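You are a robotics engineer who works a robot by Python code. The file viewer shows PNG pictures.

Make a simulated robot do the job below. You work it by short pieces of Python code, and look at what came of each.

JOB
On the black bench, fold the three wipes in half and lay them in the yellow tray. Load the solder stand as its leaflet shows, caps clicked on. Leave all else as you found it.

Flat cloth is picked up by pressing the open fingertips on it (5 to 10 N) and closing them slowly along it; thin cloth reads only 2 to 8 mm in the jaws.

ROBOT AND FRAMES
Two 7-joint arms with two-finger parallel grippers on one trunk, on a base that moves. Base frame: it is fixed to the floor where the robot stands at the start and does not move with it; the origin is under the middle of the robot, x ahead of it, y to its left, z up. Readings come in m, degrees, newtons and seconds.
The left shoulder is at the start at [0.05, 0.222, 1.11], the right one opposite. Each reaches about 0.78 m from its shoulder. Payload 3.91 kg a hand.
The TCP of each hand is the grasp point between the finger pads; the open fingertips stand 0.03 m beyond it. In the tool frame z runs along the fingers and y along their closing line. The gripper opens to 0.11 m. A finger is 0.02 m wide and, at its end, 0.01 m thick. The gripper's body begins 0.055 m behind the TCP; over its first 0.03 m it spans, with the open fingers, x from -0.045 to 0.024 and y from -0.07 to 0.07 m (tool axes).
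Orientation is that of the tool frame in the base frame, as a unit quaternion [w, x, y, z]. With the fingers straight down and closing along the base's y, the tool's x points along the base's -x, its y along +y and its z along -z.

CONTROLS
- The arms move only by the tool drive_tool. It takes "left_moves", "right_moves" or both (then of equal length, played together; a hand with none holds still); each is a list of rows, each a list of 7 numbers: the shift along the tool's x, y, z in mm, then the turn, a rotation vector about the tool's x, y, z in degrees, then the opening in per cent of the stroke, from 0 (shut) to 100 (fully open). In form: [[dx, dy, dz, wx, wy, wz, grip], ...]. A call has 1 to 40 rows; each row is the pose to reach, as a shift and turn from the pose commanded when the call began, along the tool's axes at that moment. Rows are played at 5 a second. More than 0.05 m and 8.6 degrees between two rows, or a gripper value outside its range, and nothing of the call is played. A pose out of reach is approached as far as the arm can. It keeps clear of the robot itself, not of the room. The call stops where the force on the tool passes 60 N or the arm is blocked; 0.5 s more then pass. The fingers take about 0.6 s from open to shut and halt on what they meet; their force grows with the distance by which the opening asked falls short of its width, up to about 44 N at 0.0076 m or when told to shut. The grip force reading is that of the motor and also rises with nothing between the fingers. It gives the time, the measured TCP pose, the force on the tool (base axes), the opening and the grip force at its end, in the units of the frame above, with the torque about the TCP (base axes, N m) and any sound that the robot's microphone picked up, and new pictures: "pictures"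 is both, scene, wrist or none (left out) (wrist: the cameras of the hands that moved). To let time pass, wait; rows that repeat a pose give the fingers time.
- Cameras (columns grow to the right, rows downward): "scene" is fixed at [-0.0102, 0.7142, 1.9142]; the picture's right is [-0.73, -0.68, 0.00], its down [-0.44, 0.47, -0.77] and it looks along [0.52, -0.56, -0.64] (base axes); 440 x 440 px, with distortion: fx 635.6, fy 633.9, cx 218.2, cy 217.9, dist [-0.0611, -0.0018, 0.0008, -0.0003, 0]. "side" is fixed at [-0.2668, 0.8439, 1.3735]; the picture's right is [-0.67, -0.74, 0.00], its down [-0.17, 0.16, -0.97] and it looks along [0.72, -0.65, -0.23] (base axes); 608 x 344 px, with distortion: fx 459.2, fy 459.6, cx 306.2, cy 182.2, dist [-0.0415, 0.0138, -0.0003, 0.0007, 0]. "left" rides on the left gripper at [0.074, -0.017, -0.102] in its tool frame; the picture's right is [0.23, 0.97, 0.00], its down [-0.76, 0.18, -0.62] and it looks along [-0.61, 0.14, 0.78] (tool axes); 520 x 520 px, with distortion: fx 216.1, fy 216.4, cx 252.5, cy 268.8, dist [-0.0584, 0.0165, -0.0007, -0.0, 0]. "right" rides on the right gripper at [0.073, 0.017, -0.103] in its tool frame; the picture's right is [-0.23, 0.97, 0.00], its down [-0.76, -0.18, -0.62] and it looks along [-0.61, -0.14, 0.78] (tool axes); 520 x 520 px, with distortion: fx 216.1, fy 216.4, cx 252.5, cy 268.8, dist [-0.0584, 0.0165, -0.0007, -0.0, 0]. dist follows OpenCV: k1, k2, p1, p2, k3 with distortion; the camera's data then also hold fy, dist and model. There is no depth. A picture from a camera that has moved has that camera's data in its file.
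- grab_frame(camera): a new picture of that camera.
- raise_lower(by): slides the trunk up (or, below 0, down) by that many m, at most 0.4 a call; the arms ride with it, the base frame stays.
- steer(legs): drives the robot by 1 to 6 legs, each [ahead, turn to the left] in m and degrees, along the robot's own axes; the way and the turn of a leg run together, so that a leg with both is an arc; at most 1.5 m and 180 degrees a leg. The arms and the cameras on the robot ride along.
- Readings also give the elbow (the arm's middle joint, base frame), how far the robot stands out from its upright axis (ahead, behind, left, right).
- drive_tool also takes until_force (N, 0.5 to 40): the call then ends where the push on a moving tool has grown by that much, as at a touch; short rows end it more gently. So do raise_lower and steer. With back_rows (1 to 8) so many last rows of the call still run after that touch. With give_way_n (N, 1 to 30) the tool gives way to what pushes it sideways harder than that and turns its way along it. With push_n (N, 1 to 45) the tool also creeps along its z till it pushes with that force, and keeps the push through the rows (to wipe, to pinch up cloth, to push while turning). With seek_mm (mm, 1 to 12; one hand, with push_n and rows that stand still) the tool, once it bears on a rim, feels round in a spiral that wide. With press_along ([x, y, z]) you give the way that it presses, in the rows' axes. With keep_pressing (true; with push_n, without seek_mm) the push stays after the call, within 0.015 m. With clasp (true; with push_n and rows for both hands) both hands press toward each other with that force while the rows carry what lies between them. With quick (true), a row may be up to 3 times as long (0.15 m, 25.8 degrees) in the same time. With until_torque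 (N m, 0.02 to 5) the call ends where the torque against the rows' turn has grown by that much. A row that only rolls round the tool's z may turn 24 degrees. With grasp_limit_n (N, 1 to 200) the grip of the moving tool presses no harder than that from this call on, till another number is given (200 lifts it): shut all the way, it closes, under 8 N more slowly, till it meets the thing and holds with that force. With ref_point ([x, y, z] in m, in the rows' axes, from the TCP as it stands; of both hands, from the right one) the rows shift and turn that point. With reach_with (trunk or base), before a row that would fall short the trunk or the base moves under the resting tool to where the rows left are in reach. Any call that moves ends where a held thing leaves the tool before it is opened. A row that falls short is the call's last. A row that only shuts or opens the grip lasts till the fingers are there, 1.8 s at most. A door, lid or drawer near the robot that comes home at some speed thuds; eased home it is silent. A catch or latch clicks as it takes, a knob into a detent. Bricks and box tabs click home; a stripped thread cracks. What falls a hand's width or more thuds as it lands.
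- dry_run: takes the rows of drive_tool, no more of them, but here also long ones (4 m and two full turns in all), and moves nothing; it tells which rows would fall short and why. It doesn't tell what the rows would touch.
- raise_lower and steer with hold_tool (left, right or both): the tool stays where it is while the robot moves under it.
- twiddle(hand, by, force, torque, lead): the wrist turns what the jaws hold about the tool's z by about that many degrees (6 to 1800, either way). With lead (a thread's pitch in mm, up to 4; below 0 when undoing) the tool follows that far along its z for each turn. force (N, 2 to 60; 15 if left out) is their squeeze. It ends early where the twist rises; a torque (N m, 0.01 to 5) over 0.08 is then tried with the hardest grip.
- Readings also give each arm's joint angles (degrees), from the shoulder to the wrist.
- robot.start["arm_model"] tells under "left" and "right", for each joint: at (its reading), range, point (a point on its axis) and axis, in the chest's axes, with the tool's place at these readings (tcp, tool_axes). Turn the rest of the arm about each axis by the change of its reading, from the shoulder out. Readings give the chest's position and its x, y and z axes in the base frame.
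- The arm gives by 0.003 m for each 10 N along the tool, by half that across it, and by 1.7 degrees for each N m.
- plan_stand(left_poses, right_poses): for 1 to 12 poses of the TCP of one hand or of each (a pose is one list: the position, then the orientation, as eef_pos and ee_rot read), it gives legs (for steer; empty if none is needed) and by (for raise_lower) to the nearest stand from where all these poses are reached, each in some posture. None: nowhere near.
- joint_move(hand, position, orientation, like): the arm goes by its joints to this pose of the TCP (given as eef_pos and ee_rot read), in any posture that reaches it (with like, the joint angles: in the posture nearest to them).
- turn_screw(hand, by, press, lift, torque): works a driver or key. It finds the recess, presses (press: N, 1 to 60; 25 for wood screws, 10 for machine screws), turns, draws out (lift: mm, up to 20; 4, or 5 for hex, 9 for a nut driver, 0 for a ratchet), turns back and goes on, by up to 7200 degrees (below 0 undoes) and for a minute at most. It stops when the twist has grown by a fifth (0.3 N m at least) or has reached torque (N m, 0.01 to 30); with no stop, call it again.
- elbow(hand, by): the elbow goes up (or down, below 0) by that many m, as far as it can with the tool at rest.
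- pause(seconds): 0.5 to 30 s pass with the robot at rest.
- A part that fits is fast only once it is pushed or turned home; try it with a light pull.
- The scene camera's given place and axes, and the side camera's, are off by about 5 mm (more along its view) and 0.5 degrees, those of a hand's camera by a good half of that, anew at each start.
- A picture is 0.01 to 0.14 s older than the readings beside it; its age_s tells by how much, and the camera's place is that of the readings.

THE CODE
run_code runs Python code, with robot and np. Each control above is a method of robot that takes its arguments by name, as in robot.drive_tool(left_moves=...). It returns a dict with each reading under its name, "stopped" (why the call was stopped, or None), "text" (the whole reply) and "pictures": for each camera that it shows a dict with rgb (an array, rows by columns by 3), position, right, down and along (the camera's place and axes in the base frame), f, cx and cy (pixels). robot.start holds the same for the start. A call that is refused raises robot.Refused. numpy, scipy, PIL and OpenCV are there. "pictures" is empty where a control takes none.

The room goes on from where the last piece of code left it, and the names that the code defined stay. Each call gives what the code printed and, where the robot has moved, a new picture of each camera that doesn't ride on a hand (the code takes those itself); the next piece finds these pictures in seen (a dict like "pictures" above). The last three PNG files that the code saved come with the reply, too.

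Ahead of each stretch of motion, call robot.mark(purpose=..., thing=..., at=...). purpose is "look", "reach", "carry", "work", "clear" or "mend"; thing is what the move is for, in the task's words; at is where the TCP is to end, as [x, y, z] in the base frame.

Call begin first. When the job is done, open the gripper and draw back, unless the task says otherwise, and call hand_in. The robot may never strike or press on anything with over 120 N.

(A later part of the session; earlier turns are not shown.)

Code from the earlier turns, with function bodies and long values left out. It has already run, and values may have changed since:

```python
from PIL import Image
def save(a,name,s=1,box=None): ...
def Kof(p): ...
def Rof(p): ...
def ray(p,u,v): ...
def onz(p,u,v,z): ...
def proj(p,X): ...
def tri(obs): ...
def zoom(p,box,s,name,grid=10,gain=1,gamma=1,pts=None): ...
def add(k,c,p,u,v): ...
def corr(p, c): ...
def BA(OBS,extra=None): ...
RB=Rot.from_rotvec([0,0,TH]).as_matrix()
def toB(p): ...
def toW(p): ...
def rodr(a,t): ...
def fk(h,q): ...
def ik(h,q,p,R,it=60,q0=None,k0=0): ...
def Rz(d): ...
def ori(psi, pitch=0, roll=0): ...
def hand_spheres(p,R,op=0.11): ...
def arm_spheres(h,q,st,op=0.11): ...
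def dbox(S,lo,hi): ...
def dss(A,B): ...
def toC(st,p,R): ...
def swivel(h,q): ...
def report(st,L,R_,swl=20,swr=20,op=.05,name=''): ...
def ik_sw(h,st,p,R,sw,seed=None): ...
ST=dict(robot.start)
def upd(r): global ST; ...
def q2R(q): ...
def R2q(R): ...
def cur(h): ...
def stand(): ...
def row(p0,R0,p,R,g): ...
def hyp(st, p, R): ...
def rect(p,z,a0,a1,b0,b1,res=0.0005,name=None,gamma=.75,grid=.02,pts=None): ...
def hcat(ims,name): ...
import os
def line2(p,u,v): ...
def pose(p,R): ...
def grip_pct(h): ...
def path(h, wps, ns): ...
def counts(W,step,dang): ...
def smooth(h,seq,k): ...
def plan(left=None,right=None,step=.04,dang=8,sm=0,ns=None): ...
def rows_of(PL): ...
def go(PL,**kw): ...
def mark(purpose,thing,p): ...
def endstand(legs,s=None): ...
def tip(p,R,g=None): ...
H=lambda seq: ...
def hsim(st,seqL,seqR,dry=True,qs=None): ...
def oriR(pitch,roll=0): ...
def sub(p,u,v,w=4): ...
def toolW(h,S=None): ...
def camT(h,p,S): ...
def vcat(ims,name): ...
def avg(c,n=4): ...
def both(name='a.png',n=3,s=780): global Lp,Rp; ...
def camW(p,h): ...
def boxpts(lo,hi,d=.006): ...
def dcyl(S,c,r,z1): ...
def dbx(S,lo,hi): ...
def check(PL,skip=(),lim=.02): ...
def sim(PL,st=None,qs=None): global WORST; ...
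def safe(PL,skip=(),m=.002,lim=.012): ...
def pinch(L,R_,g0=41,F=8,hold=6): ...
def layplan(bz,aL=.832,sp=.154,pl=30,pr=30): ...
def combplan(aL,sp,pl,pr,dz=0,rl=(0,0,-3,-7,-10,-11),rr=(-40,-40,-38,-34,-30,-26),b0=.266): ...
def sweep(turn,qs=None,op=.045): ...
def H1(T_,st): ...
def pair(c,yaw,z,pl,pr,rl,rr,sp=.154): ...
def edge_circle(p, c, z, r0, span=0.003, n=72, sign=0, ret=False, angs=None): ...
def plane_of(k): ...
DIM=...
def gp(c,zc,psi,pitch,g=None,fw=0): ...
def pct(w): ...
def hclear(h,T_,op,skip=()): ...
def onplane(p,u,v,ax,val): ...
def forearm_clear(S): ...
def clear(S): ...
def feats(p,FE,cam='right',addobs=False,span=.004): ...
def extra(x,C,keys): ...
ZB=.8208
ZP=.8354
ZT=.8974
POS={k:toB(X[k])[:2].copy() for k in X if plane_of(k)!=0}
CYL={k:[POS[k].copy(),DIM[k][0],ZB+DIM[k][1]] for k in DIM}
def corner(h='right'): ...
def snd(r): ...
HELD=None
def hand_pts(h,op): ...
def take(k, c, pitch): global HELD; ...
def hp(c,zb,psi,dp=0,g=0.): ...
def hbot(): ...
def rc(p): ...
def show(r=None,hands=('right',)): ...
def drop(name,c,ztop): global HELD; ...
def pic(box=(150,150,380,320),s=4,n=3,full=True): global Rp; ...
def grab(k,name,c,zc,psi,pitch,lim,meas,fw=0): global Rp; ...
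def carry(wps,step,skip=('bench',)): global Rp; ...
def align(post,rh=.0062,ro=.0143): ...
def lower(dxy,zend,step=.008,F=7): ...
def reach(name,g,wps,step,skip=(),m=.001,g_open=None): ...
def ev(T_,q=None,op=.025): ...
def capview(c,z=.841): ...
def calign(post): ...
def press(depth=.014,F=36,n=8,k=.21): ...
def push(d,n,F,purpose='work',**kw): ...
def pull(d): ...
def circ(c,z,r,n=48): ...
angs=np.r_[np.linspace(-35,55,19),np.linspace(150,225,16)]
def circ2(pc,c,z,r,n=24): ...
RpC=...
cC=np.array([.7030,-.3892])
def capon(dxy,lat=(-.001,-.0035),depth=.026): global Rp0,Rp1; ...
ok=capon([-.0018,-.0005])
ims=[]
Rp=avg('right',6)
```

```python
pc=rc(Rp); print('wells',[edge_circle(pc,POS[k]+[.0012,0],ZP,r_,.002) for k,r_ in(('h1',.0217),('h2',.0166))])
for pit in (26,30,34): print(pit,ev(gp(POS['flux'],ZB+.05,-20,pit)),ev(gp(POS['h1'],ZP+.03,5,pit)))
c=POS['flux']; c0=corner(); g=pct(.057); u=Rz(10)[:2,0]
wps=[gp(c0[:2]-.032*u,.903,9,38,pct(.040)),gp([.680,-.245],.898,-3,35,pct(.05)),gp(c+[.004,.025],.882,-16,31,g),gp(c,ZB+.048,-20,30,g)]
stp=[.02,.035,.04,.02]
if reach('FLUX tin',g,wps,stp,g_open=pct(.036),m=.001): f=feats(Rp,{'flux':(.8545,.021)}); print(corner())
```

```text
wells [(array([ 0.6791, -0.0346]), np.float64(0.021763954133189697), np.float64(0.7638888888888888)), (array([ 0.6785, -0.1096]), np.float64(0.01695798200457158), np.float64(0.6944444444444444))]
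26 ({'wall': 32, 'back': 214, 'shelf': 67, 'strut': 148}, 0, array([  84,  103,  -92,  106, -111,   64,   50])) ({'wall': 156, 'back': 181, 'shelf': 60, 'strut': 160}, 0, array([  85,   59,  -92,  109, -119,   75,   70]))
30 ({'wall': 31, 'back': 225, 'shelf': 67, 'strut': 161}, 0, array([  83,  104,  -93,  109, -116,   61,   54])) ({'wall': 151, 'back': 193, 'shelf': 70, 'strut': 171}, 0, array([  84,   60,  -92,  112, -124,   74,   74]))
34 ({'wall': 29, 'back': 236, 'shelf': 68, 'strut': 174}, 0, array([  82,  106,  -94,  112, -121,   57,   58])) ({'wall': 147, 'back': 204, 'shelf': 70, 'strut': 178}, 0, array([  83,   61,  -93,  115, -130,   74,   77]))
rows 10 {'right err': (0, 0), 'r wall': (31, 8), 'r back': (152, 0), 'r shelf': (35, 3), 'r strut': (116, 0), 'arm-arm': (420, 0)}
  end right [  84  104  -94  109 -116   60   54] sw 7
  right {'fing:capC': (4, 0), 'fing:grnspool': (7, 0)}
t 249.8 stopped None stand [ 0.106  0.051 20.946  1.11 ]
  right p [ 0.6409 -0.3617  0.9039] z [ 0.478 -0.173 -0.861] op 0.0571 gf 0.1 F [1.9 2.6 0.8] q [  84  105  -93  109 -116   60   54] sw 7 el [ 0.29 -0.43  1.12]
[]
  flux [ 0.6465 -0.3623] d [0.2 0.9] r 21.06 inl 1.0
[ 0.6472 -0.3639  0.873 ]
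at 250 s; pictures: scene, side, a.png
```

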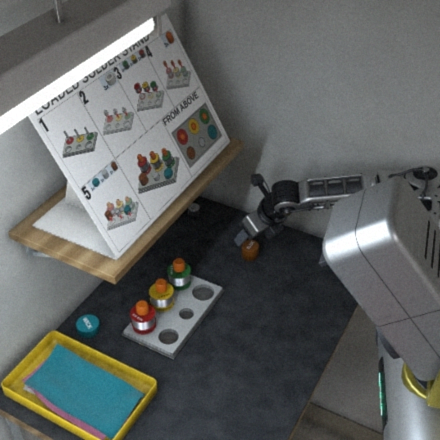

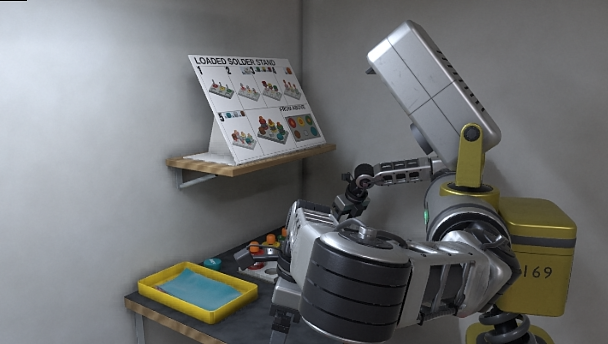

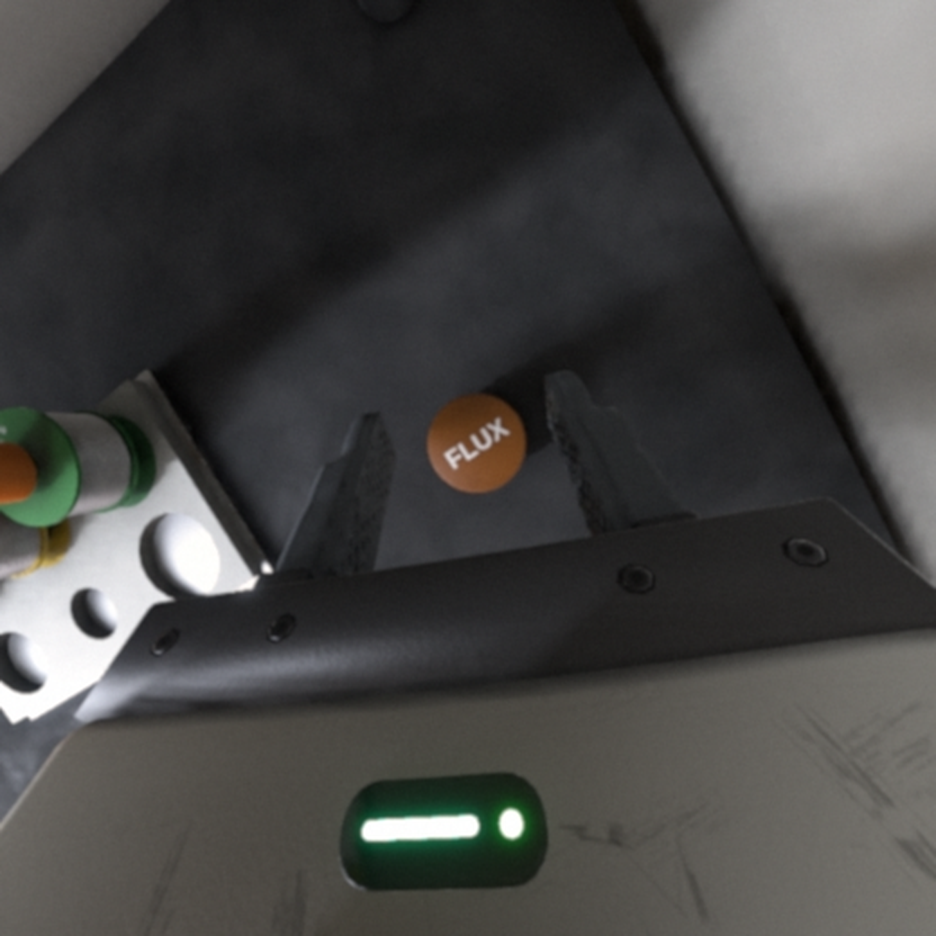

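```python
POS['h1']=np.array([.6789,-.0346]); POS['h2']=np.array([.6787,-.1098]); POS['h3']=np.array([.6786,-.1850])
WR={'h1':.0218,'h2':.0169,'h3':.0257}
def walign(w,rt):
    p,R=cur('right'); top=p+R@HELD['top']; pc=rc(Rp)
    for k in WR:
        o=edge_circle(pc,POS[k],ZP,WR[k],.002); print('  well',k,o and ((o[0]-POS[k])*1000).round(1),o and (round(o[1]*1000,1),round(o[2],2)))
    for k in 'RYG':
        o=edge_circle(pc,POS['post'+k],.905,.0102,.0012); print('  cap',k,o and ((o[0]-POS['post'+k])*1000).round(1),o and (round(o[1]*1000,1),round(o[2],2)))
    o=edge_circle(pc,top,top[2],rt,.0015); print('  tin top pred',top,'meas',o,'up',R@HELD['up'],'well-tin',((POS[w]-o[0])*1000).round(1))
DIM['flux']=(.021,.0337)
ok=grab('flux','FLUX tin',f['flux'][0],.016,-20,30,20,(.8545,.021,.0015),fw=-.001); print(ok)
if ok:
    P=POS['h1']; c=hbot()[:2]
    wps=[hp(c+[.001,.004],.846,-19),hp([.655,-.25],.858,-10),hp([.664,-.09],.858,2),hp(P+[-.003,-.008],.851,5),hp(P,ZP+.005,5)]
    stp=[.02,.045,.045,.03,.015]
    if carry(wps,stp): walign('h1',.021)
```

```text
rows 3 {'right err': (0, 0), 'r wall': (31, 0), 'r back': (225, 0), 'r shelf': (76, 0), 'r strut': (164, 0), 'arm-arm': (431, 1)}
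  end right [  81  103  -98  108 -119   55   58] sw 12
  right {}
[ 0.646  -0.3616  0.8364] None []
t 253.1 stopped None stand [ 0.106  0.051 20.946  1.11 ]
  right p [ 0.64   -0.3594  0.8674] z [ 0.469 -0.172 -0.867] op 0.0405 gf 21.4 F [1.5 1.3 2.7] q [  80  103  -97  108 -119   55   58] sw 12 el [ 0.29 -0.43  1.11]
[]
in hand (array([ 0.6473, -0.3604]), np.float64(0.021054951326293047), np.float64(1.0))
held flux bottom in tool [-17.0343  -1.5594  43.9649] top [-0.2162 -1.5531 14.7614]
True
rows 12 {'right err': (0, 0), 'r wall': (32, 0), 'r back': (192, 11), 'r shelf': (62, 5), 'r strut': (158, 3), 'arm-arm': (353, 11)}
  end right [  82   60  -92  112 -126   73   74] sw 2
  right {'fing:plate': (5, 11)}
t 255.9 stopped None stand [ 0.106  0.051 20.942  1.111]
  right p [ 0.6714 -0.0361  0.8875] z [ 0.5    0.047 -0.865] op 0.0405 gf 21.6 F [ 2.8 -1.   1.5] q [  82   60  -91  112 -126   73   74] sw 2 el [ 0.47 -0.31  1.09]
bottom [ 0.6785 -0.0338  0.8409] []
  well h1 [0.6 0.2] (np.float64(23.9), np.float64(0.53))
  well h2 [0.1 0.1] (np.float64(16.8), np.float64(1.0))
  well h3 [-0.  -0.1] (np.float64(25.8), np.float64(1.0))
  cap R [ 0.7 -0.4] (np.float64(10.1), np.float64(1.0))
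  cap Y [ 0.5 -0.7] (np.float64(10.1), np.float64(1.0))
  cap G None None
  tin top pred [ 0.6784 -0.0339  0.8746] meas (array([ 0.6789, -0.0343]), np.float64(0.020885887221251023), np.float64(1.0)) up [-0.003  -0.0023  1.    ] well-tin [ 0.  -0.3]
at 256 s; pictures: scene, side, a.png
```

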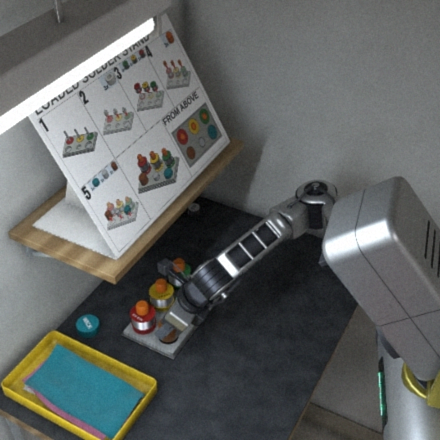

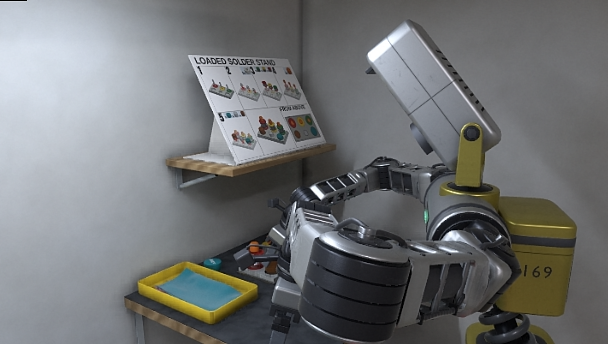

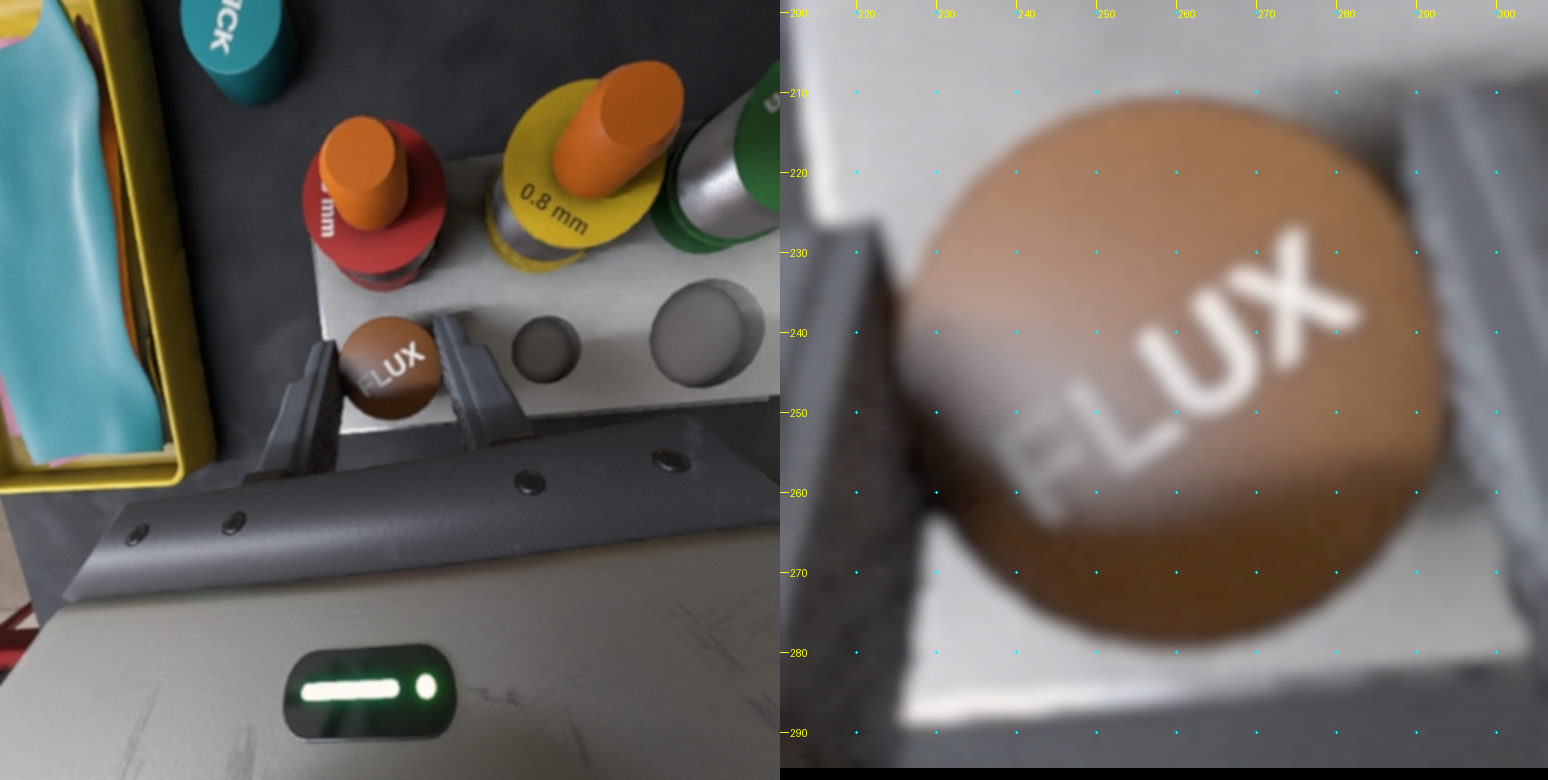

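```python
r=lower([0,-.0003],ZP-.0135,step=.004,F=7); pic(); print(corner())
```

```text
t 258.0 stopped stopped in row 6 (right hand): the force on the tool changed by as much as was asked; the commanded pose now lies on the row's line, as far along as the tool got stand [ 0.106  0.051 20.946  1.11 ]
  right p [ 0.671  -0.0366  0.8732] z [ 0.501  0.047 -0.864] op 0.0405 gf 20.5 F [3.1 0.1 1.9] q [  81   60  -94  111 -128   71   75] sw 3 el [ 0.47 -0.31  1.08]
bottom [ 0.6782 -0.0343  0.8266] []
[ 0.6774 -0.036   0.8422]
at 258 s; pictures: scene, side, a.png
```

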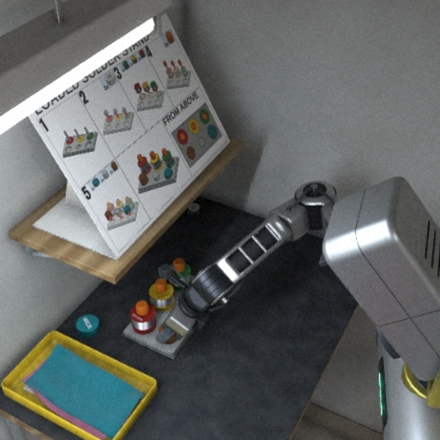

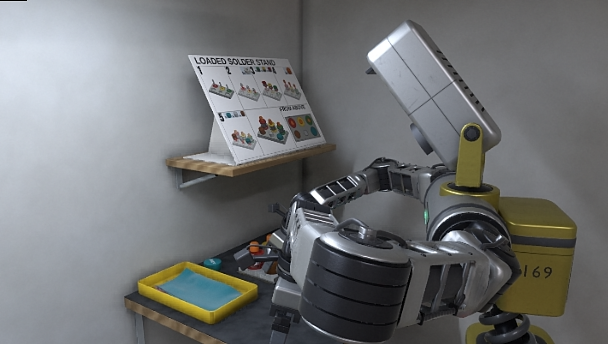

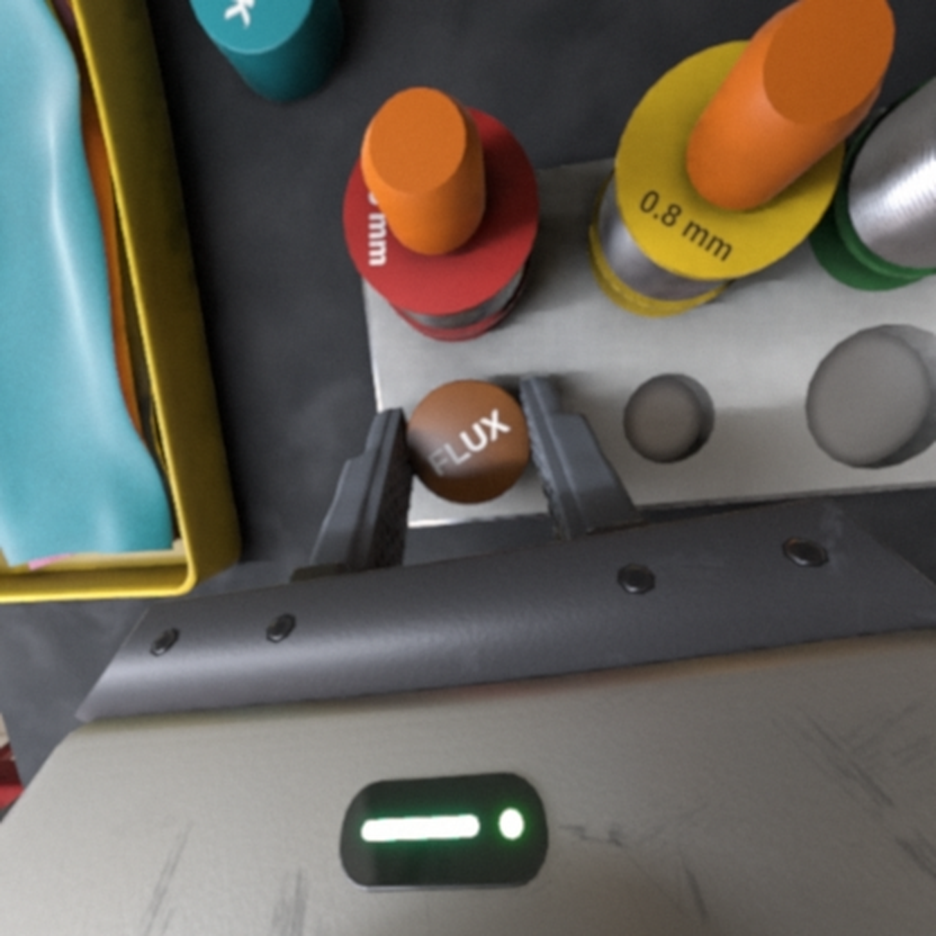

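```python
pc=rc(Rp)
for z in (.823,.825,.827,.829): print(z,edge_circle(pc,POS['h3'],z,.0257,.0012,angs=np.linspace(-140,-50,25)))
zoom(Rp,(435,170,520,270),8,'a.png',pts=np.r_[circ(POS['h3'],.8266,.0257),circ(POS['h3'],ZP,.0257)])
drop('FLUX tin',POS['h1'],.8605)
POS['wick']=np.array([.8500,.0255]); CYL['wick'][0]=POS['wick']
for pit in (36,38,42):
    print(pit,[(ps,hclear('right',gp(POS['wick'],ZB+.012,ps,pit),.063,skip=('wick','bench'))) for ps in (48,52,55,58,62)])
c=POS['wick']; c0=corner(); g=pct(.063)
wps=[gp(c0[:2]+[-.002,.002],.880,8,33,pct(.052)),gp([.700,.020],.893,26,39,pct(.056)),gp([.785,.040],.888,45,42,g),gp(c+[-.008,.002],.872,54,39,g),gp(c,ZB+.036,55,38,g)]
stp=[.02,.035,.04,.035,.02]; p,R=cur('right')
PL=plan(right=[(p,R,pct(.051))]+wps,step=[1]+stp,dang=7); PL['right']=PL['right'][:1]+smooth('right',PL['right'][1:],1)
print(safe(PL,m=.001,lim=.03))
```

```text
0.823 (array([ 0.6773, -0.1859]), np.float64(0.025921547401106675), np.float64(0.96))
0.825 (array([ 0.6787, -0.1851]), np.float64(0.026424801920299713), np.float64(1.0))
0.827 (array([ 0.6787, -0.1831]), np.float64(0.026398803453632262), np.float64(1.0))
0.829 None
36 [(48, ('capA', 11)), (52, ('redspool', 15)), (55, ('back', 16)), (58, ('back', 15)), (62, ('back', 14))]
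38 [(48, ('capA', 9)), (52, ('redspool', 12)), (55, ('redspool', 14)), (58, ('capA', 14)), (62, ('capA', 12))]
42 [(48, ('capA', 4)), (52, ('redspool', 7)), (55, ('capA', 8)), (58, ('capA', 6)), (62, ('capA', 5))]
rows 12 {'right err': (0, 0), 'r wall': (147, 1), 'r back': (21, 11), 'r shelf': (28, 9), 'r strut': (125, 9), 'arm-arm': (341, 4)}
  end right [ 80  38 -84  47 -76  50 -33] sw -3
  right {'fing:capA': (2, 6), 'fing:flux': (3, 0), 'fing:plate': (7, 0), 'fing:postR': (13, 6), 'fing:redspool': (15, 6), 'fing:wick': (15, 11), 'body:capA': (16, 9), 'fing:back': (17, 11), 'fing:bench': (21, 0), 'fing:rimR': (24, 11), 'body:postR': (26, 9), 'body:back': (27, 11), 'body:redspool': (29, 11)}
True
at 258 s; pictures: scene, side, a.png
```

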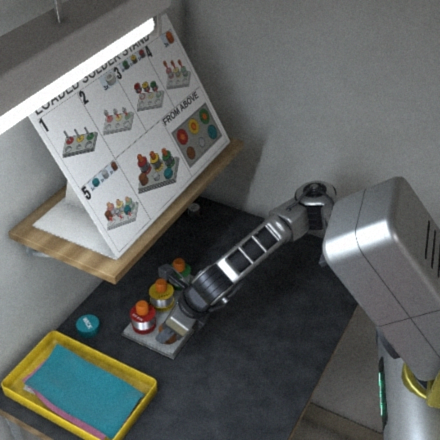

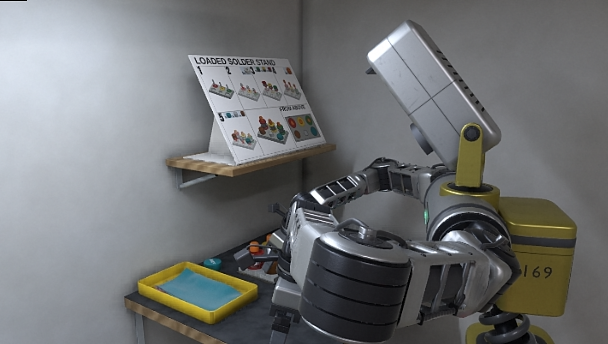

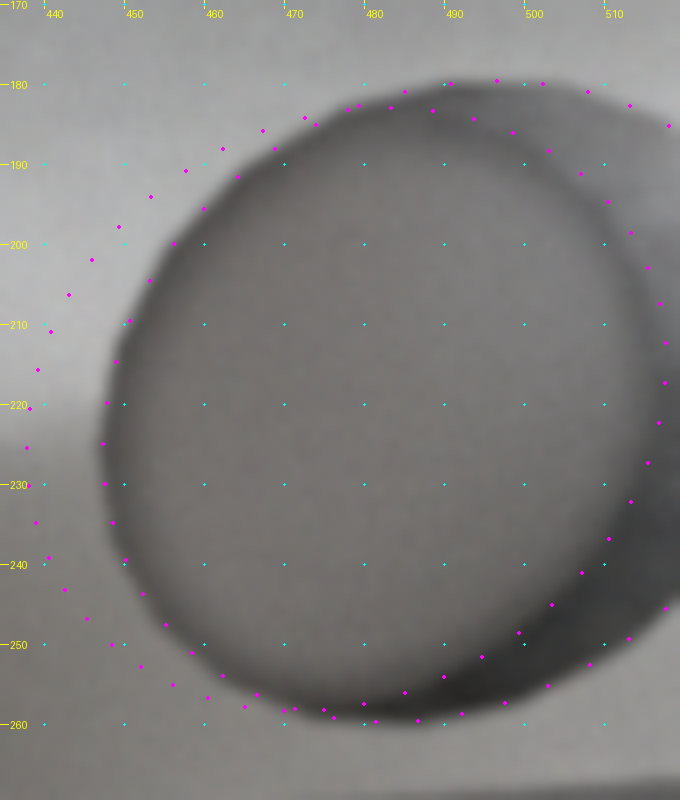

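```python
wps=[gp(c0[:2]+[-.004,.003],.882,8,33,pct(.052)),gp([.690,.036],.897,22,39,pct(.055)),gp([.778,.052],.894,42,42,pct(.06)),gp(c+[-.010,.005],.874,53,39,g),gp(c,ZB+.036,54,37,g)]
PL=plan(right=[(p,R,pct(.051))]+wps,step=[1]+stp,dang=7); PL['right']=PL['right'][:1]+smooth('right',PL['right'][1:],1)
if check(PL,('flux','plate'),.02)>.009 and reach('WICK tin',g,wps,stp,g_open=pct(.051),m=.001): f=feats(Rp,{'wick':(.843,.025)}); print(corner())
```

```text
right {'fing:wick': (15, 13), 'fing:back': (17, 13), 'fing:capA': (19, 6), 'body:capA': (20, 10)}
rows 14 {'right err': (0, 0), 'r wall': (147, 1), 'r back': (21, 13), 'r shelf': (25, 9), 'r strut': (114, 9), 'arm-arm': (322, 5)}
  end right [ 80  37 -85  47 -77  51 -30] sw -3
  right {'fing:flux': (3, 0), 'fing:plate': (7, 0)}
t 261.3 stopped None stand [ 0.106  0.051 20.942  1.111]
  right p [0.8435 0.0166 0.8855] z [ 0.35   0.492 -0.797] op 0.0626 gf 0.1 F [0.9 0.6 1.7] q [ 79  37 -82  47 -78  52 -31] sw -4 el [ 0.52 -0.2   1.07]
[]
  wick [0.8494 0.0252] d [-0.6 -0.3] r 24.92 inl 1.0
[0.8493 0.025  0.8555]
at 261 s; pictures: scene, side, a.png
```

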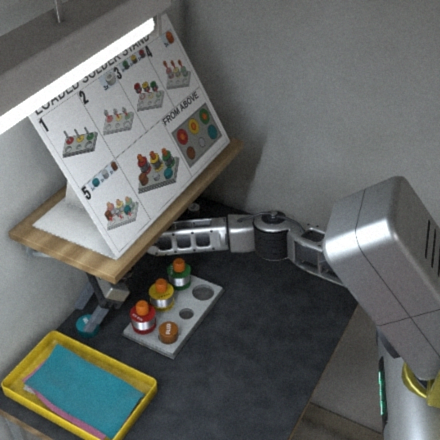

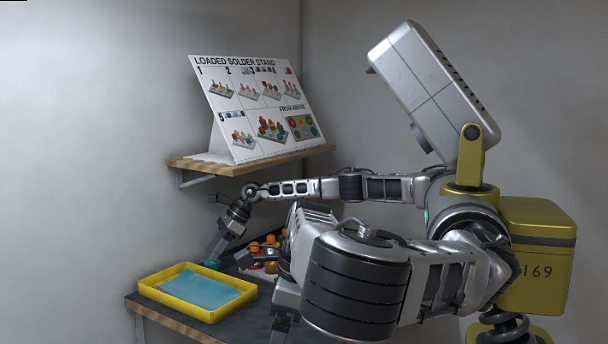

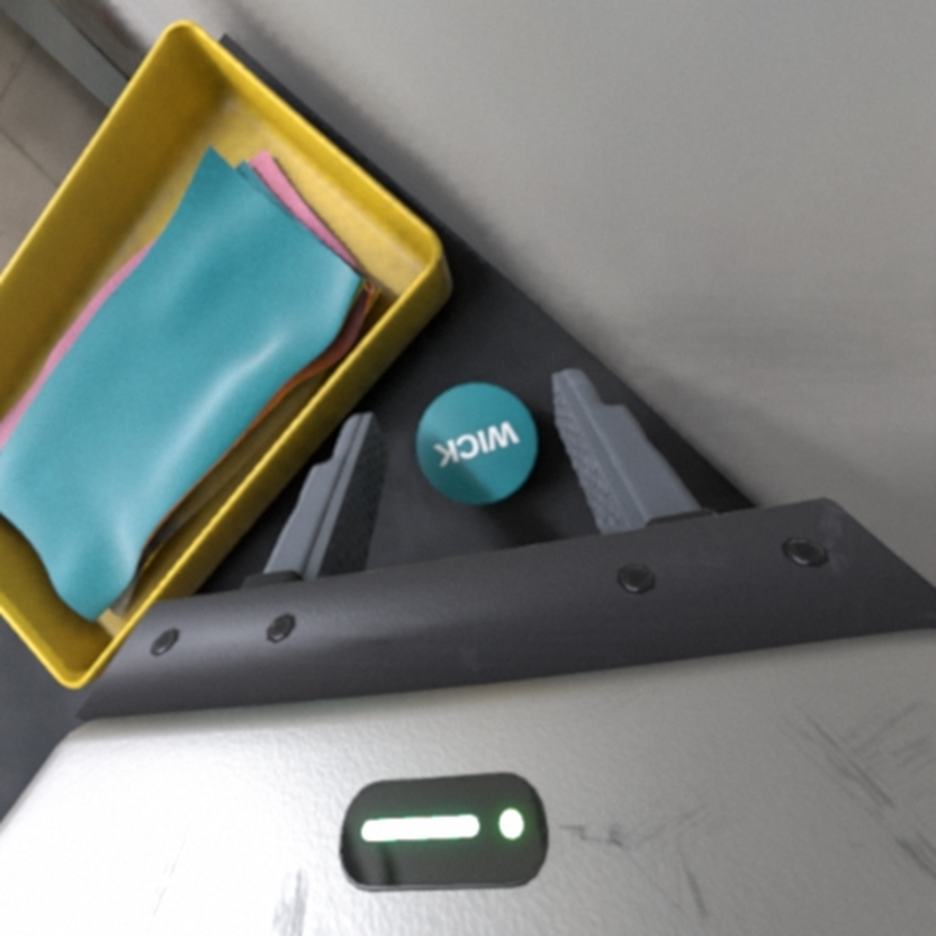

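```python
ok=grab('wick','WICK tin',f['wick'][0],.0115,54,37,20,(.843,.025,.0015),fw=-.0005); print(ok); save(Rp['rgb'],'a.png',1.8)
if ok:
    P=POS['h3']; c=hbot()[:2]
    wps=[hp(c+[-.003,.001],.856,53,2),hp([.785,.048],.882,42,5),hp([.700,.036],.886,26,2),hp([.668,-.04],.880,16),hp([.668,-.14],.864,8),hp(P+[-.002,.004],.850,6),hp(P,ZP+.005,6)]
    stp=[.02,.04,.045,.045,.045,.03,.015]
    PL=plan(right=wps,step=stp,dang=7,sm=1); print(safe(PL,skip=('bench',),m=.001,lim=.03))
```

```text
rows 3 {'right err': (0, 0), 'r wall': (260, 0), 'r back': (22, 0), 'r shelf': (44, 0), 'r strut': (129, 0), 'arm-arm': (379, 2)}
  end right [ 77  36 -82  45 -78  49 -32] sw -4
  right {'fing:bench': (11, 2)}
[0.8495 0.025  0.8327] None []
t 264.1 stopped None stand [ 0.106  0.051 20.946  1.111]
  right p [0.8435 0.0168 0.8624] z [ 0.353  0.483 -0.801] op 0.0486 gf 17.1 F [2.2 0.5 1.9] q [ 77  36 -82  45 -79  50 -32] sw -4 el [ 0.52 -0.2   1.06]
[]
in hand (array([0.8492, 0.0255]), np.float64(0.0249626925488363), np.float64(1.0))
held wick bottom in tool [-16.6361  -0.6442  39.4932] top [-3.4736 -0.575  21.8653]
True
rows 15 {'right err': (0, 0), 'r wall': (57, 14), 'r back': (34, 0), 'r shelf': (27, 4), 'r strut': (118, 3), 'arm-arm': (335, 6)}
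  end right [  82   88  -98  118 -130   53   60] sw 8
  right {'fing:plate': (5, 14), 'fing:grnspool': (11, 14), 'fing:flux': (14, 9), 'fing:redspool': (17, 7), 'body:capA': (17, 2), 'fing:capA': (18, 5), 'fing:yelspool': (21, 10), 'body:redspool': (22, 0), 'fing:spB': (24, 14), 'fing:rimR': (24, 0), 'fing:capC': (25, 14), 'fing:back': (25, 0), 'body:shelf': (27, 4), 'fing:postR': (28, 7), 'body:postR': (28, 2)}
True
at 264 s; pictures: scene, side, a.png
```

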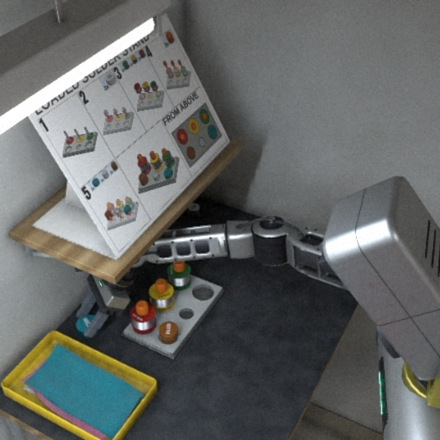

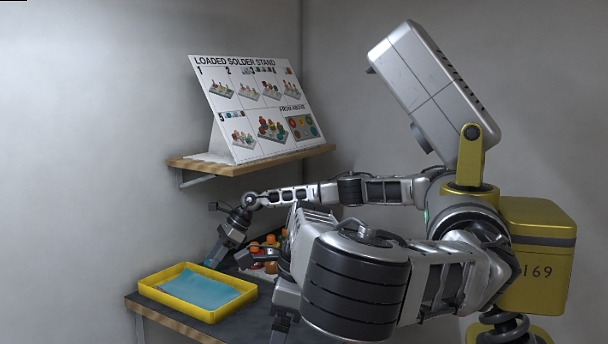

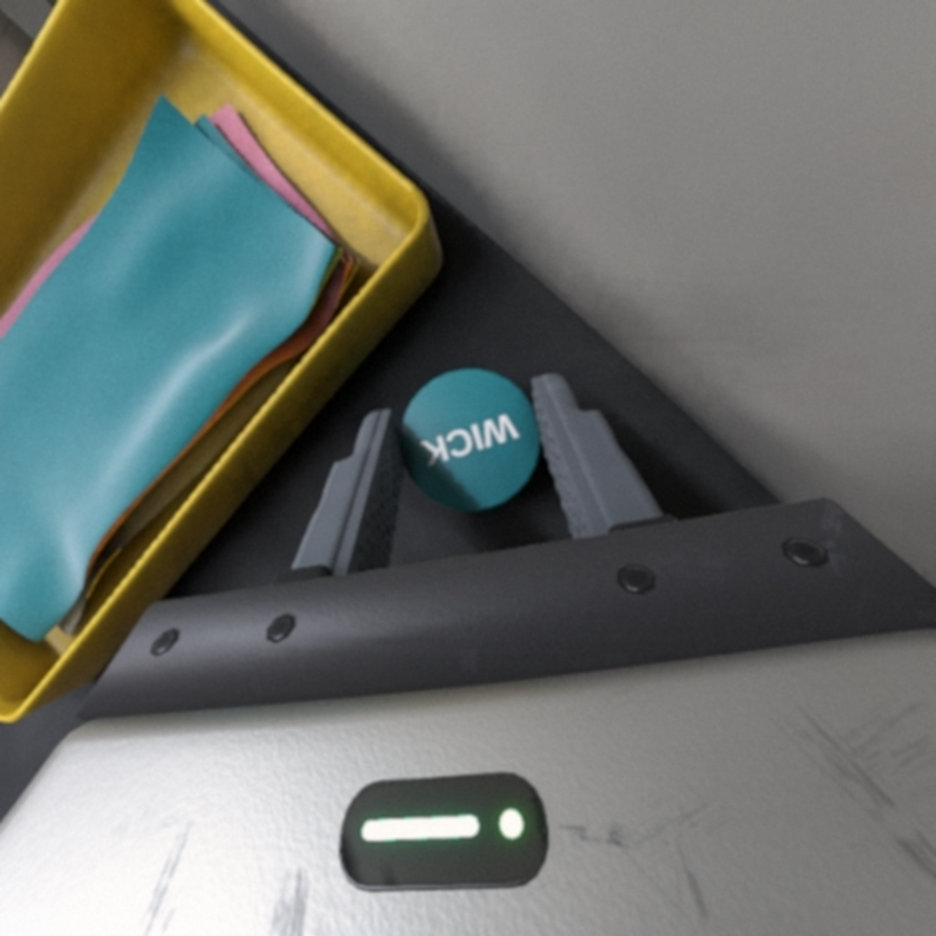

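```python
if carry(wps,stp): walign('h3',.025)
```

```text
rows 15 {'right err': (0, 0), 'r wall': (57, 14), 'r back': (34, 0), 'r shelf': (27, 4), 'r strut': (118, 3), 'arm-arm': (335, 6)}
  end right [  82   88  -98  118 -130   53   60] sw 8
  right {'fing:plate': (5, 14), 'fing:grnspool': (11, 14)}
t 268.2 stopped None stand [ 0.106  0.051 20.946  1.111]
  right p [ 0.6678 -0.1858  0.8819] z [ 0.601  0.065 -0.796] op 0.0486 gf 17.2 F [3.6 1.1 1.8] q [  79   88  -95  118 -131   53   60] sw 8 el [ 0.37 -0.41  1.1 ]
bottom [ 0.6783 -0.184   0.8404] []
  well h1 [0.2 0.7] (np.float64(22.2), np.float64(0.75))
  well h2 [-0.   0.2] (np.float64(16.8), np.float64(0.89))
  well h3 [-0.4  1.3] (np.float64(26.9), np.float64(0.6))
  cap R None None
  cap Y [0.2 0.6] (np.float64(10.1), np.float64(1.0))
  cap G [0.4 0.6] (np.float64(10.1), np.float64(1.0))
  tin top pred [ 0.6781 -0.1841  0.8624] meas (array([ 0.6783, -0.1833]), np.float64(0.024773635183903207), np.float64(0.9722222222222222)) up [-0.0076 -0.0049  1.    ] well-tin [ 0.3 -1.7]
at 268 s; pictures: scene, side, a.png
```

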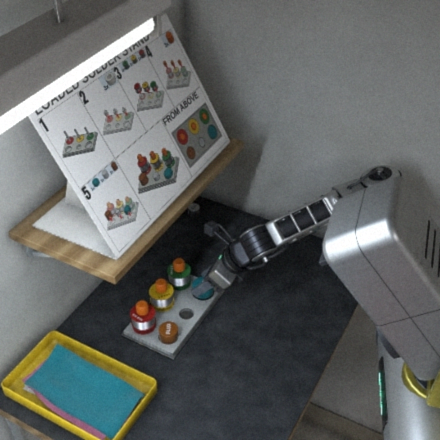

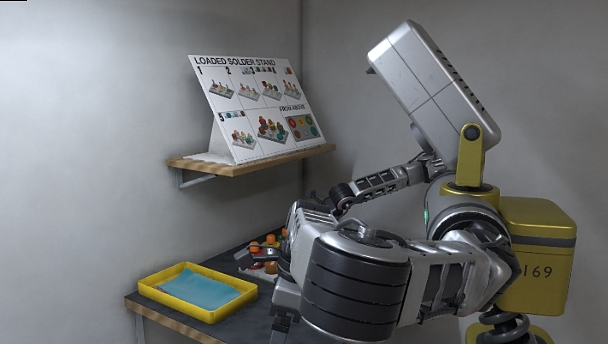

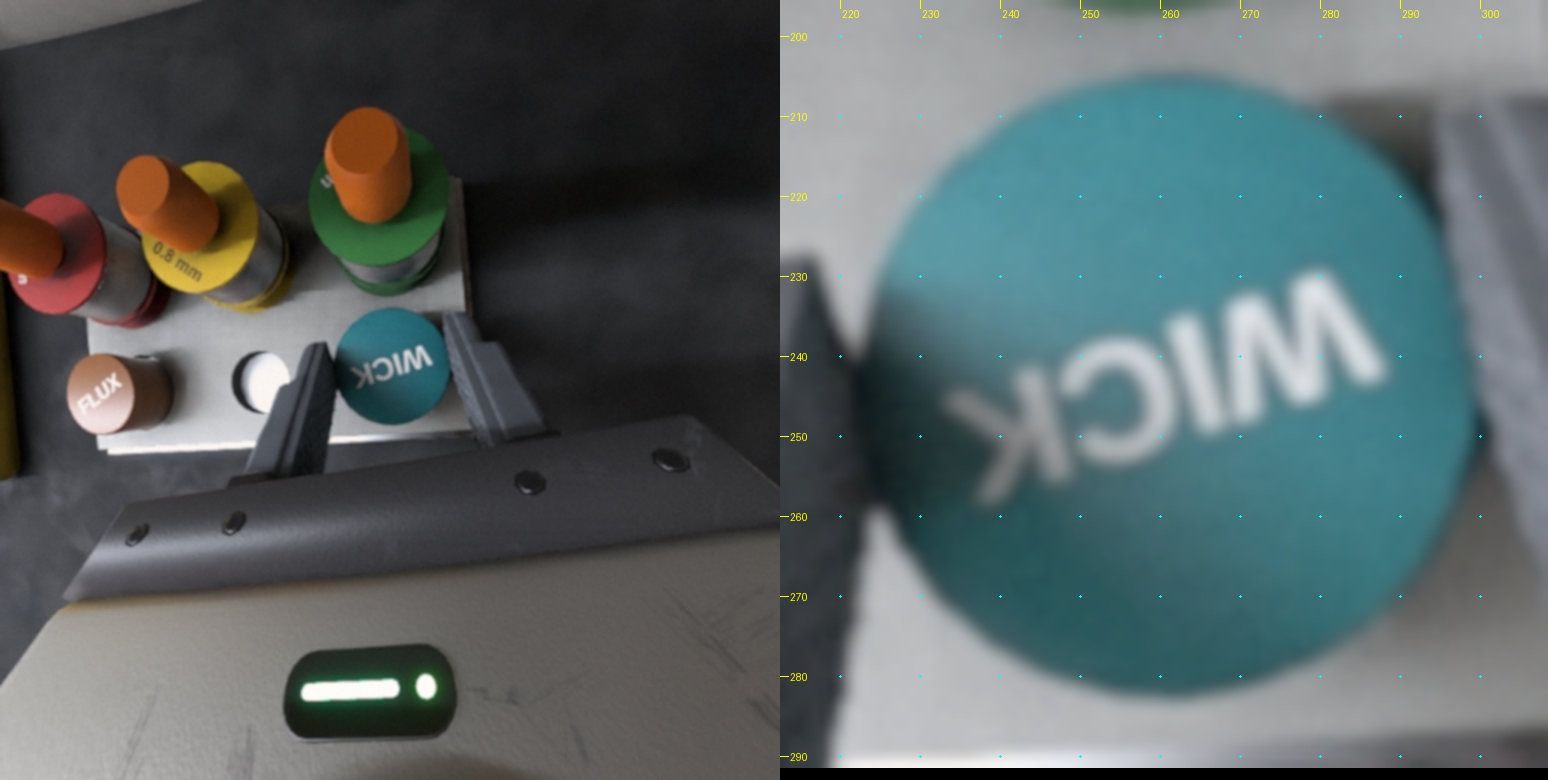

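```python
r=lower([.0001,-.0016],ZP-.0125,step=.004,F=7); pic(); print(corner())
if hbot()[2]<.8285:
    drop('WICK tin',POS['h3'],.8478)
    POS['tip']=np.array([.8521,-.4355]); CYL['tip'][0]=POS['tip']
    c=POS['tip']; c0=corner(); g=pct(.047)
    wps=[gp(c0[:2]+[-.002,-.002],.868,5,37,pct(.060)),gp([.690,-.265],.876,-6,38,pct(.055)),gp([.765,-.365],.870,-14,39,g),gp(c+[-.012,.008],.863,-14,39,g),gp(c,ZB+.036,-14,38,g)]
    stp=[.02,.04,.045,.04,.02]; p,R=cur('right')
    PL=plan(right=[(p,R,pct(.058))]+wps,step=[1]+stp,dang=7); PL['right']=PL['right'][:1]+smooth('right',PL['right'][1:],1)
    print(safe(PL,m=.001,lim=.03))
```

```text
t 270.1 stopped stopped in row 5 (right hand): the force on the tool changed by as much as was asked; the commanded pose now lies on the row's line, as far along as the tool got stand [ 0.106  0.051 20.946  1.111]
  right p [ 0.6686 -0.1868  0.8685] z [ 0.601  0.065 -0.796] op 0.0486 gf 17.2 F [2.9 0.9 3.6] q [  78   87  -96  117 -133   51   62] sw 10 el [ 0.37 -0.4   1.1 ]
bottom [ 0.6791 -0.185   0.827 ] []
[ 0.6787 -0.1857  0.8386]
rows 12 {'right err': (0, 0), 'r wall': (44, 11), 'r back': (40, 11), 'r shelf': (46, 8), 'r strut': (66, 9), 'arm-arm': (409, 11)}
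  end right [ 79  67 -90  37 -89  42   7] sw 9
  right {'fing:plate': (3, 0), 'fing:wick': (3, 0), 'fing:tip': (15, 11), 'fing:grnspool': (17, 3), 'fing:bench': (18, 0), 'fing:capC': (29, 3)}
True
at 270 s; pictures: scene, side, a.png
```

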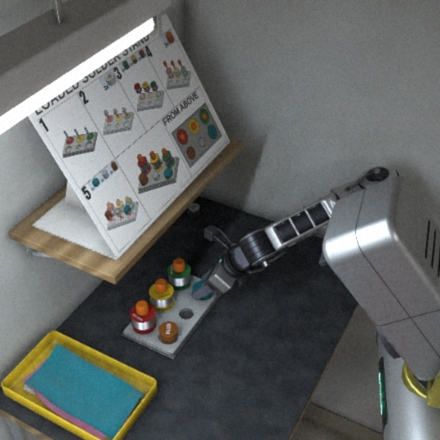

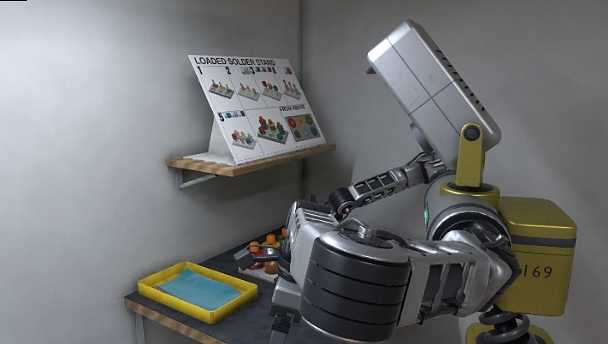

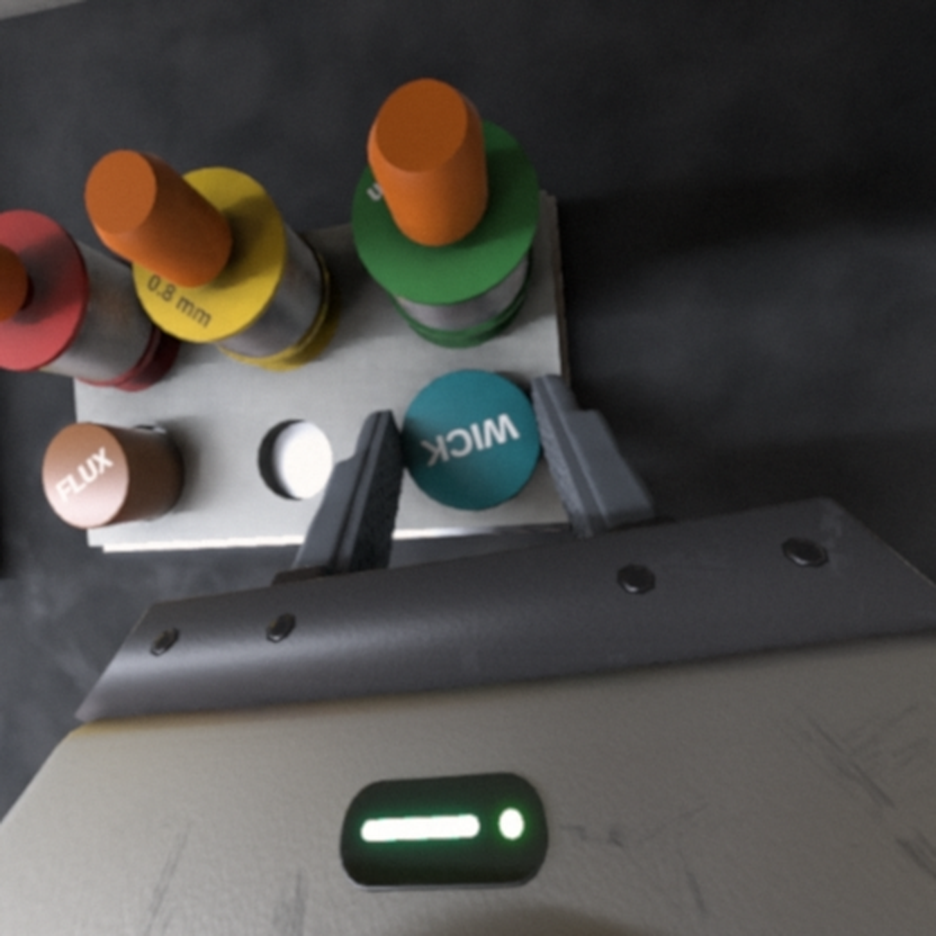

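```python
if reach('TIN tin',g,wps,stp,g_open=pct(.058),m=.001):
    f=feats(Rp,{'tip':(.843,.0163)}); print(corner())
    for z in (.841,.843,.845,.847): print(z,edge_circle(rc(RpC),POS['tip'],z,.0163,.003),edge_circle(rc(Rp),POS['tip'],z,.0163,.003))
```

```text
rows 12 {'right err': (0, 0), 'r wall': (44, 11), 'r back': (40, 11), 'r shelf': (46, 8), 'r strut': (66, 9), 'arm-arm': (409, 11)}
  end right [ 79  67 -90  37 -89  42   7] sw 9
  right {'fing:plate': (3, 0), 'fing:wick': (3, 0)}
t 273.7 stopped None stand [ 0.106  0.051 20.942  1.112]
  right p [ 0.8401 -0.4345  0.8864] z [ 0.594 -0.152 -0.79 ] op 0.0466 gf 0.2 F [2.7 1.4 2.1] q [ 78  67 -88  38 -90  43   8] sw 8 el [ 0.45 -0.34  1.08]
[]
  tip [ 0.8508 -0.4348] d [-1.3  0.7] r 16.48 inl 1.0
[ 0.8503 -0.4372  0.8566]
0.841 (array([ 0.8544, -0.4361]), np.float64(0.016597015232916675), np.float64(0.9861111111111112)) (array([ 0.851 , -0.4347]), np.float64(0.01668035291371967), np.float64(0.9861111111111112))
0.843 (array([ 0.8524, -0.4356]), np.float64(0.016398003743631893), np.float64(1.0)) (array([ 0.8508, -0.4348]), np.float64(0.01647484944730648), np.float64(1.0))
0.845 (array([ 0.8504, -0.4352]), np.float64(0.016200436000075147), np.float64(1.0)) (array([ 0.8506, -0.4349]), np.float64(0.016270904841172697), np.float64(0.9861111111111112))
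0.847 (array([ 0.8484, -0.4347]), np.float64(0.0160041493079408), np.float64(1.0)) (array([ 0.8504, -0.435 ]), np.float64(0.016065829096783647), np.float64(1.0))
at 274 s; pictures: scene, side, a.png
```

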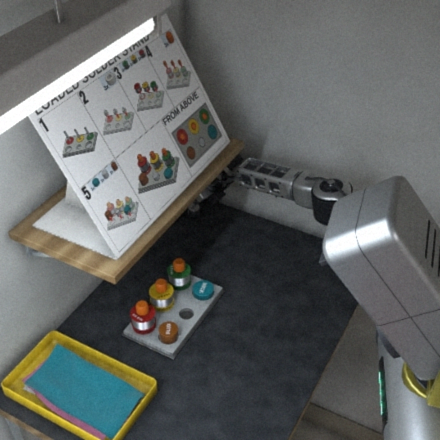

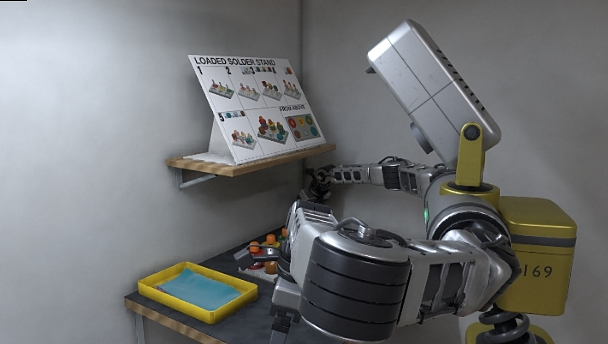

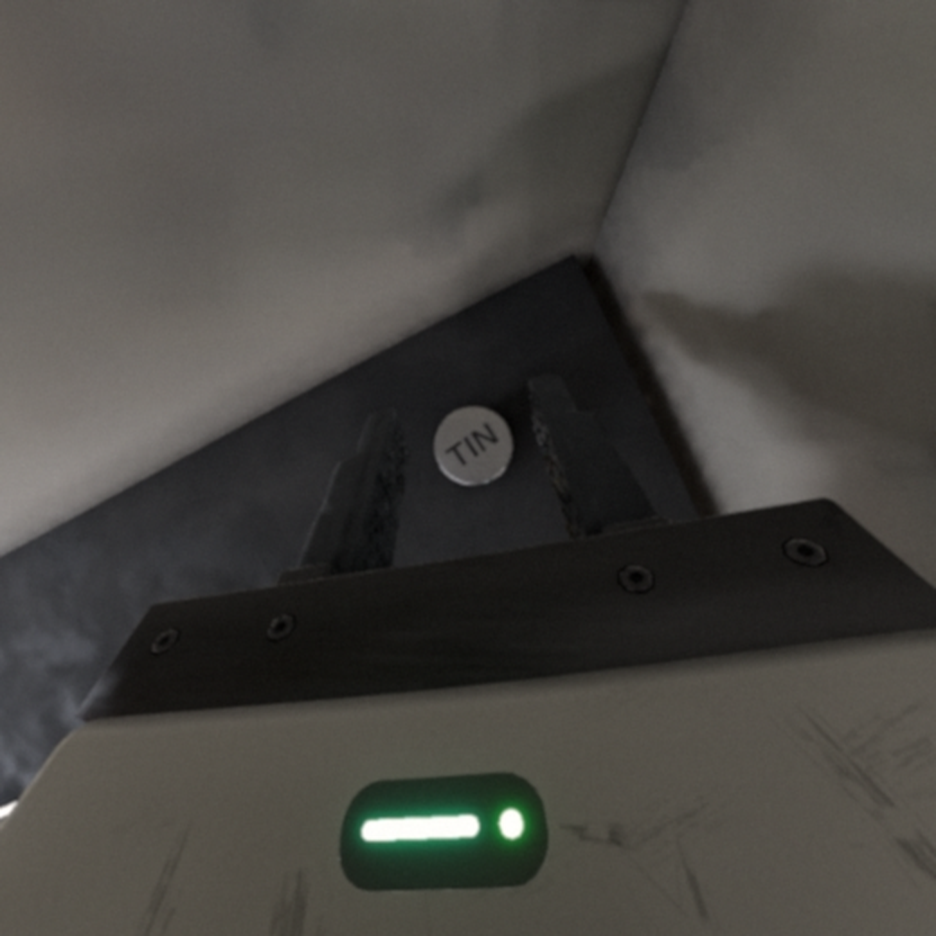

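```python
DIM['tip']=(.0161,.024)
ok=grab('tip','TIN tin',np.array([.8506,-.4350]),.012,-14,38,20,(.8448,.0162,.0015),fw=-.0005); print(ok); save(Rp['rgb'],'a.png',1.8)
if ok:
    P=POS['h2']; c=hbot()[:2]
    for ps in (-10,0,5,10): print(ps,hclear('right',hp(P,.8255,ps),.040,skip=('plate','bench')))
    wps=[hp(c+[-.006,.003],.845,-14),hp([.765,-.355],.860,-11),hp([.676,-.262],.869,-4),hp([.666,-.175],.869,0),hp(P+[-.003,-.006],.858,2),hp(P,ZP+.005,2)]
    stp=[.02,.045,.045,.045,.035,.012]
    if carry(wps,stp): walign('h2',.0162)
```

```text
rows 3 {'right err': (0, 0), 'r wall': (43, 0), 'r back': (42, 0), 'r shelf': (54, 0), 'r strut': (75, 0), 'arm-arm': (408, 2)}
  end right [ 74  66 -88  36 -88  39   7] sw 10
  right {}
[ 0.8501 -0.4342  0.8323] None []
t 276.6 stopped None stand [ 0.106  0.051 20.946  1.112]
  right p [ 0.8396 -0.4321  0.8621] z [ 0.599 -0.151 -0.786] op 0.0306 gf 16.4 F [2.6 0.3 2.7] q [ 74  66 -88  37 -88  39   7] sw 10 el [ 0.45 -0.34  1.07]
[]
in hand (array([ 0.8508, -0.4334]), np.float64(0.016074966422802615), np.float64(1.0))
held tip bottom in tool [-16.7272  -1.488   39.3884] top [-1.894  -1.5351 20.5212]
True
-10 ('wick', 16)
0 ('wick', 13)
5 ('wick', 11)
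10 ('wick', 10)
rows 14 {'right err': (0, 0), 'r wall': (41, 7), 'r back': (47, 0), 'r shelf': (45, 3), 'r strut': (66, 2), 'arm-arm': (407, 13)}
  end right [  79   75  -94  120 -138   66   77] sw 5
  right {'fing:plate': (5, 13)}
t 279.7 stopped None stand [ 0.106  0.051 20.942  1.111]
  right p [ 0.6667 -0.1115  0.8811] z [ 0.615  0.022 -0.788] op 0.0306 gf 16.2 F [3.1 1.1 2.8] q [  79   75  -94  120 -138   66   77] sw 5 el [ 0.42 -0.37  1.09]
bottom [ 0.6777 -0.1097  0.8398] []
  well h1 [0.2 0.4] (np.float64(22.2), np.float64(0.69))
  well h2 [1.5 0.3] (np.float64(17.1), np.float64(0.67))
  well h3 [ 0.2 -0. ] (np.float64(26.5), np.float64(0.74))
  cap R [0.5 0.1] (np.float64(10.1), np.float64(1.0))
  cap Y [ 0.4 -0. ] (np.float64(10.1), np.float64(1.0))
  cap G [ 0.5 -0.3] (np.float64(10.1), np.float64(1.0))
  tin top pred [ 0.6777 -0.1096  0.8638] meas (array([ 0.6782, -0.1096]), np.float64(0.01579430198761484), np.float64(0.9861111111111112)) up [0.0037 0.0035 1.    ] well-tin [ 0.5 -0.2]
at 280 s; pictures: scene, side, a.png
```

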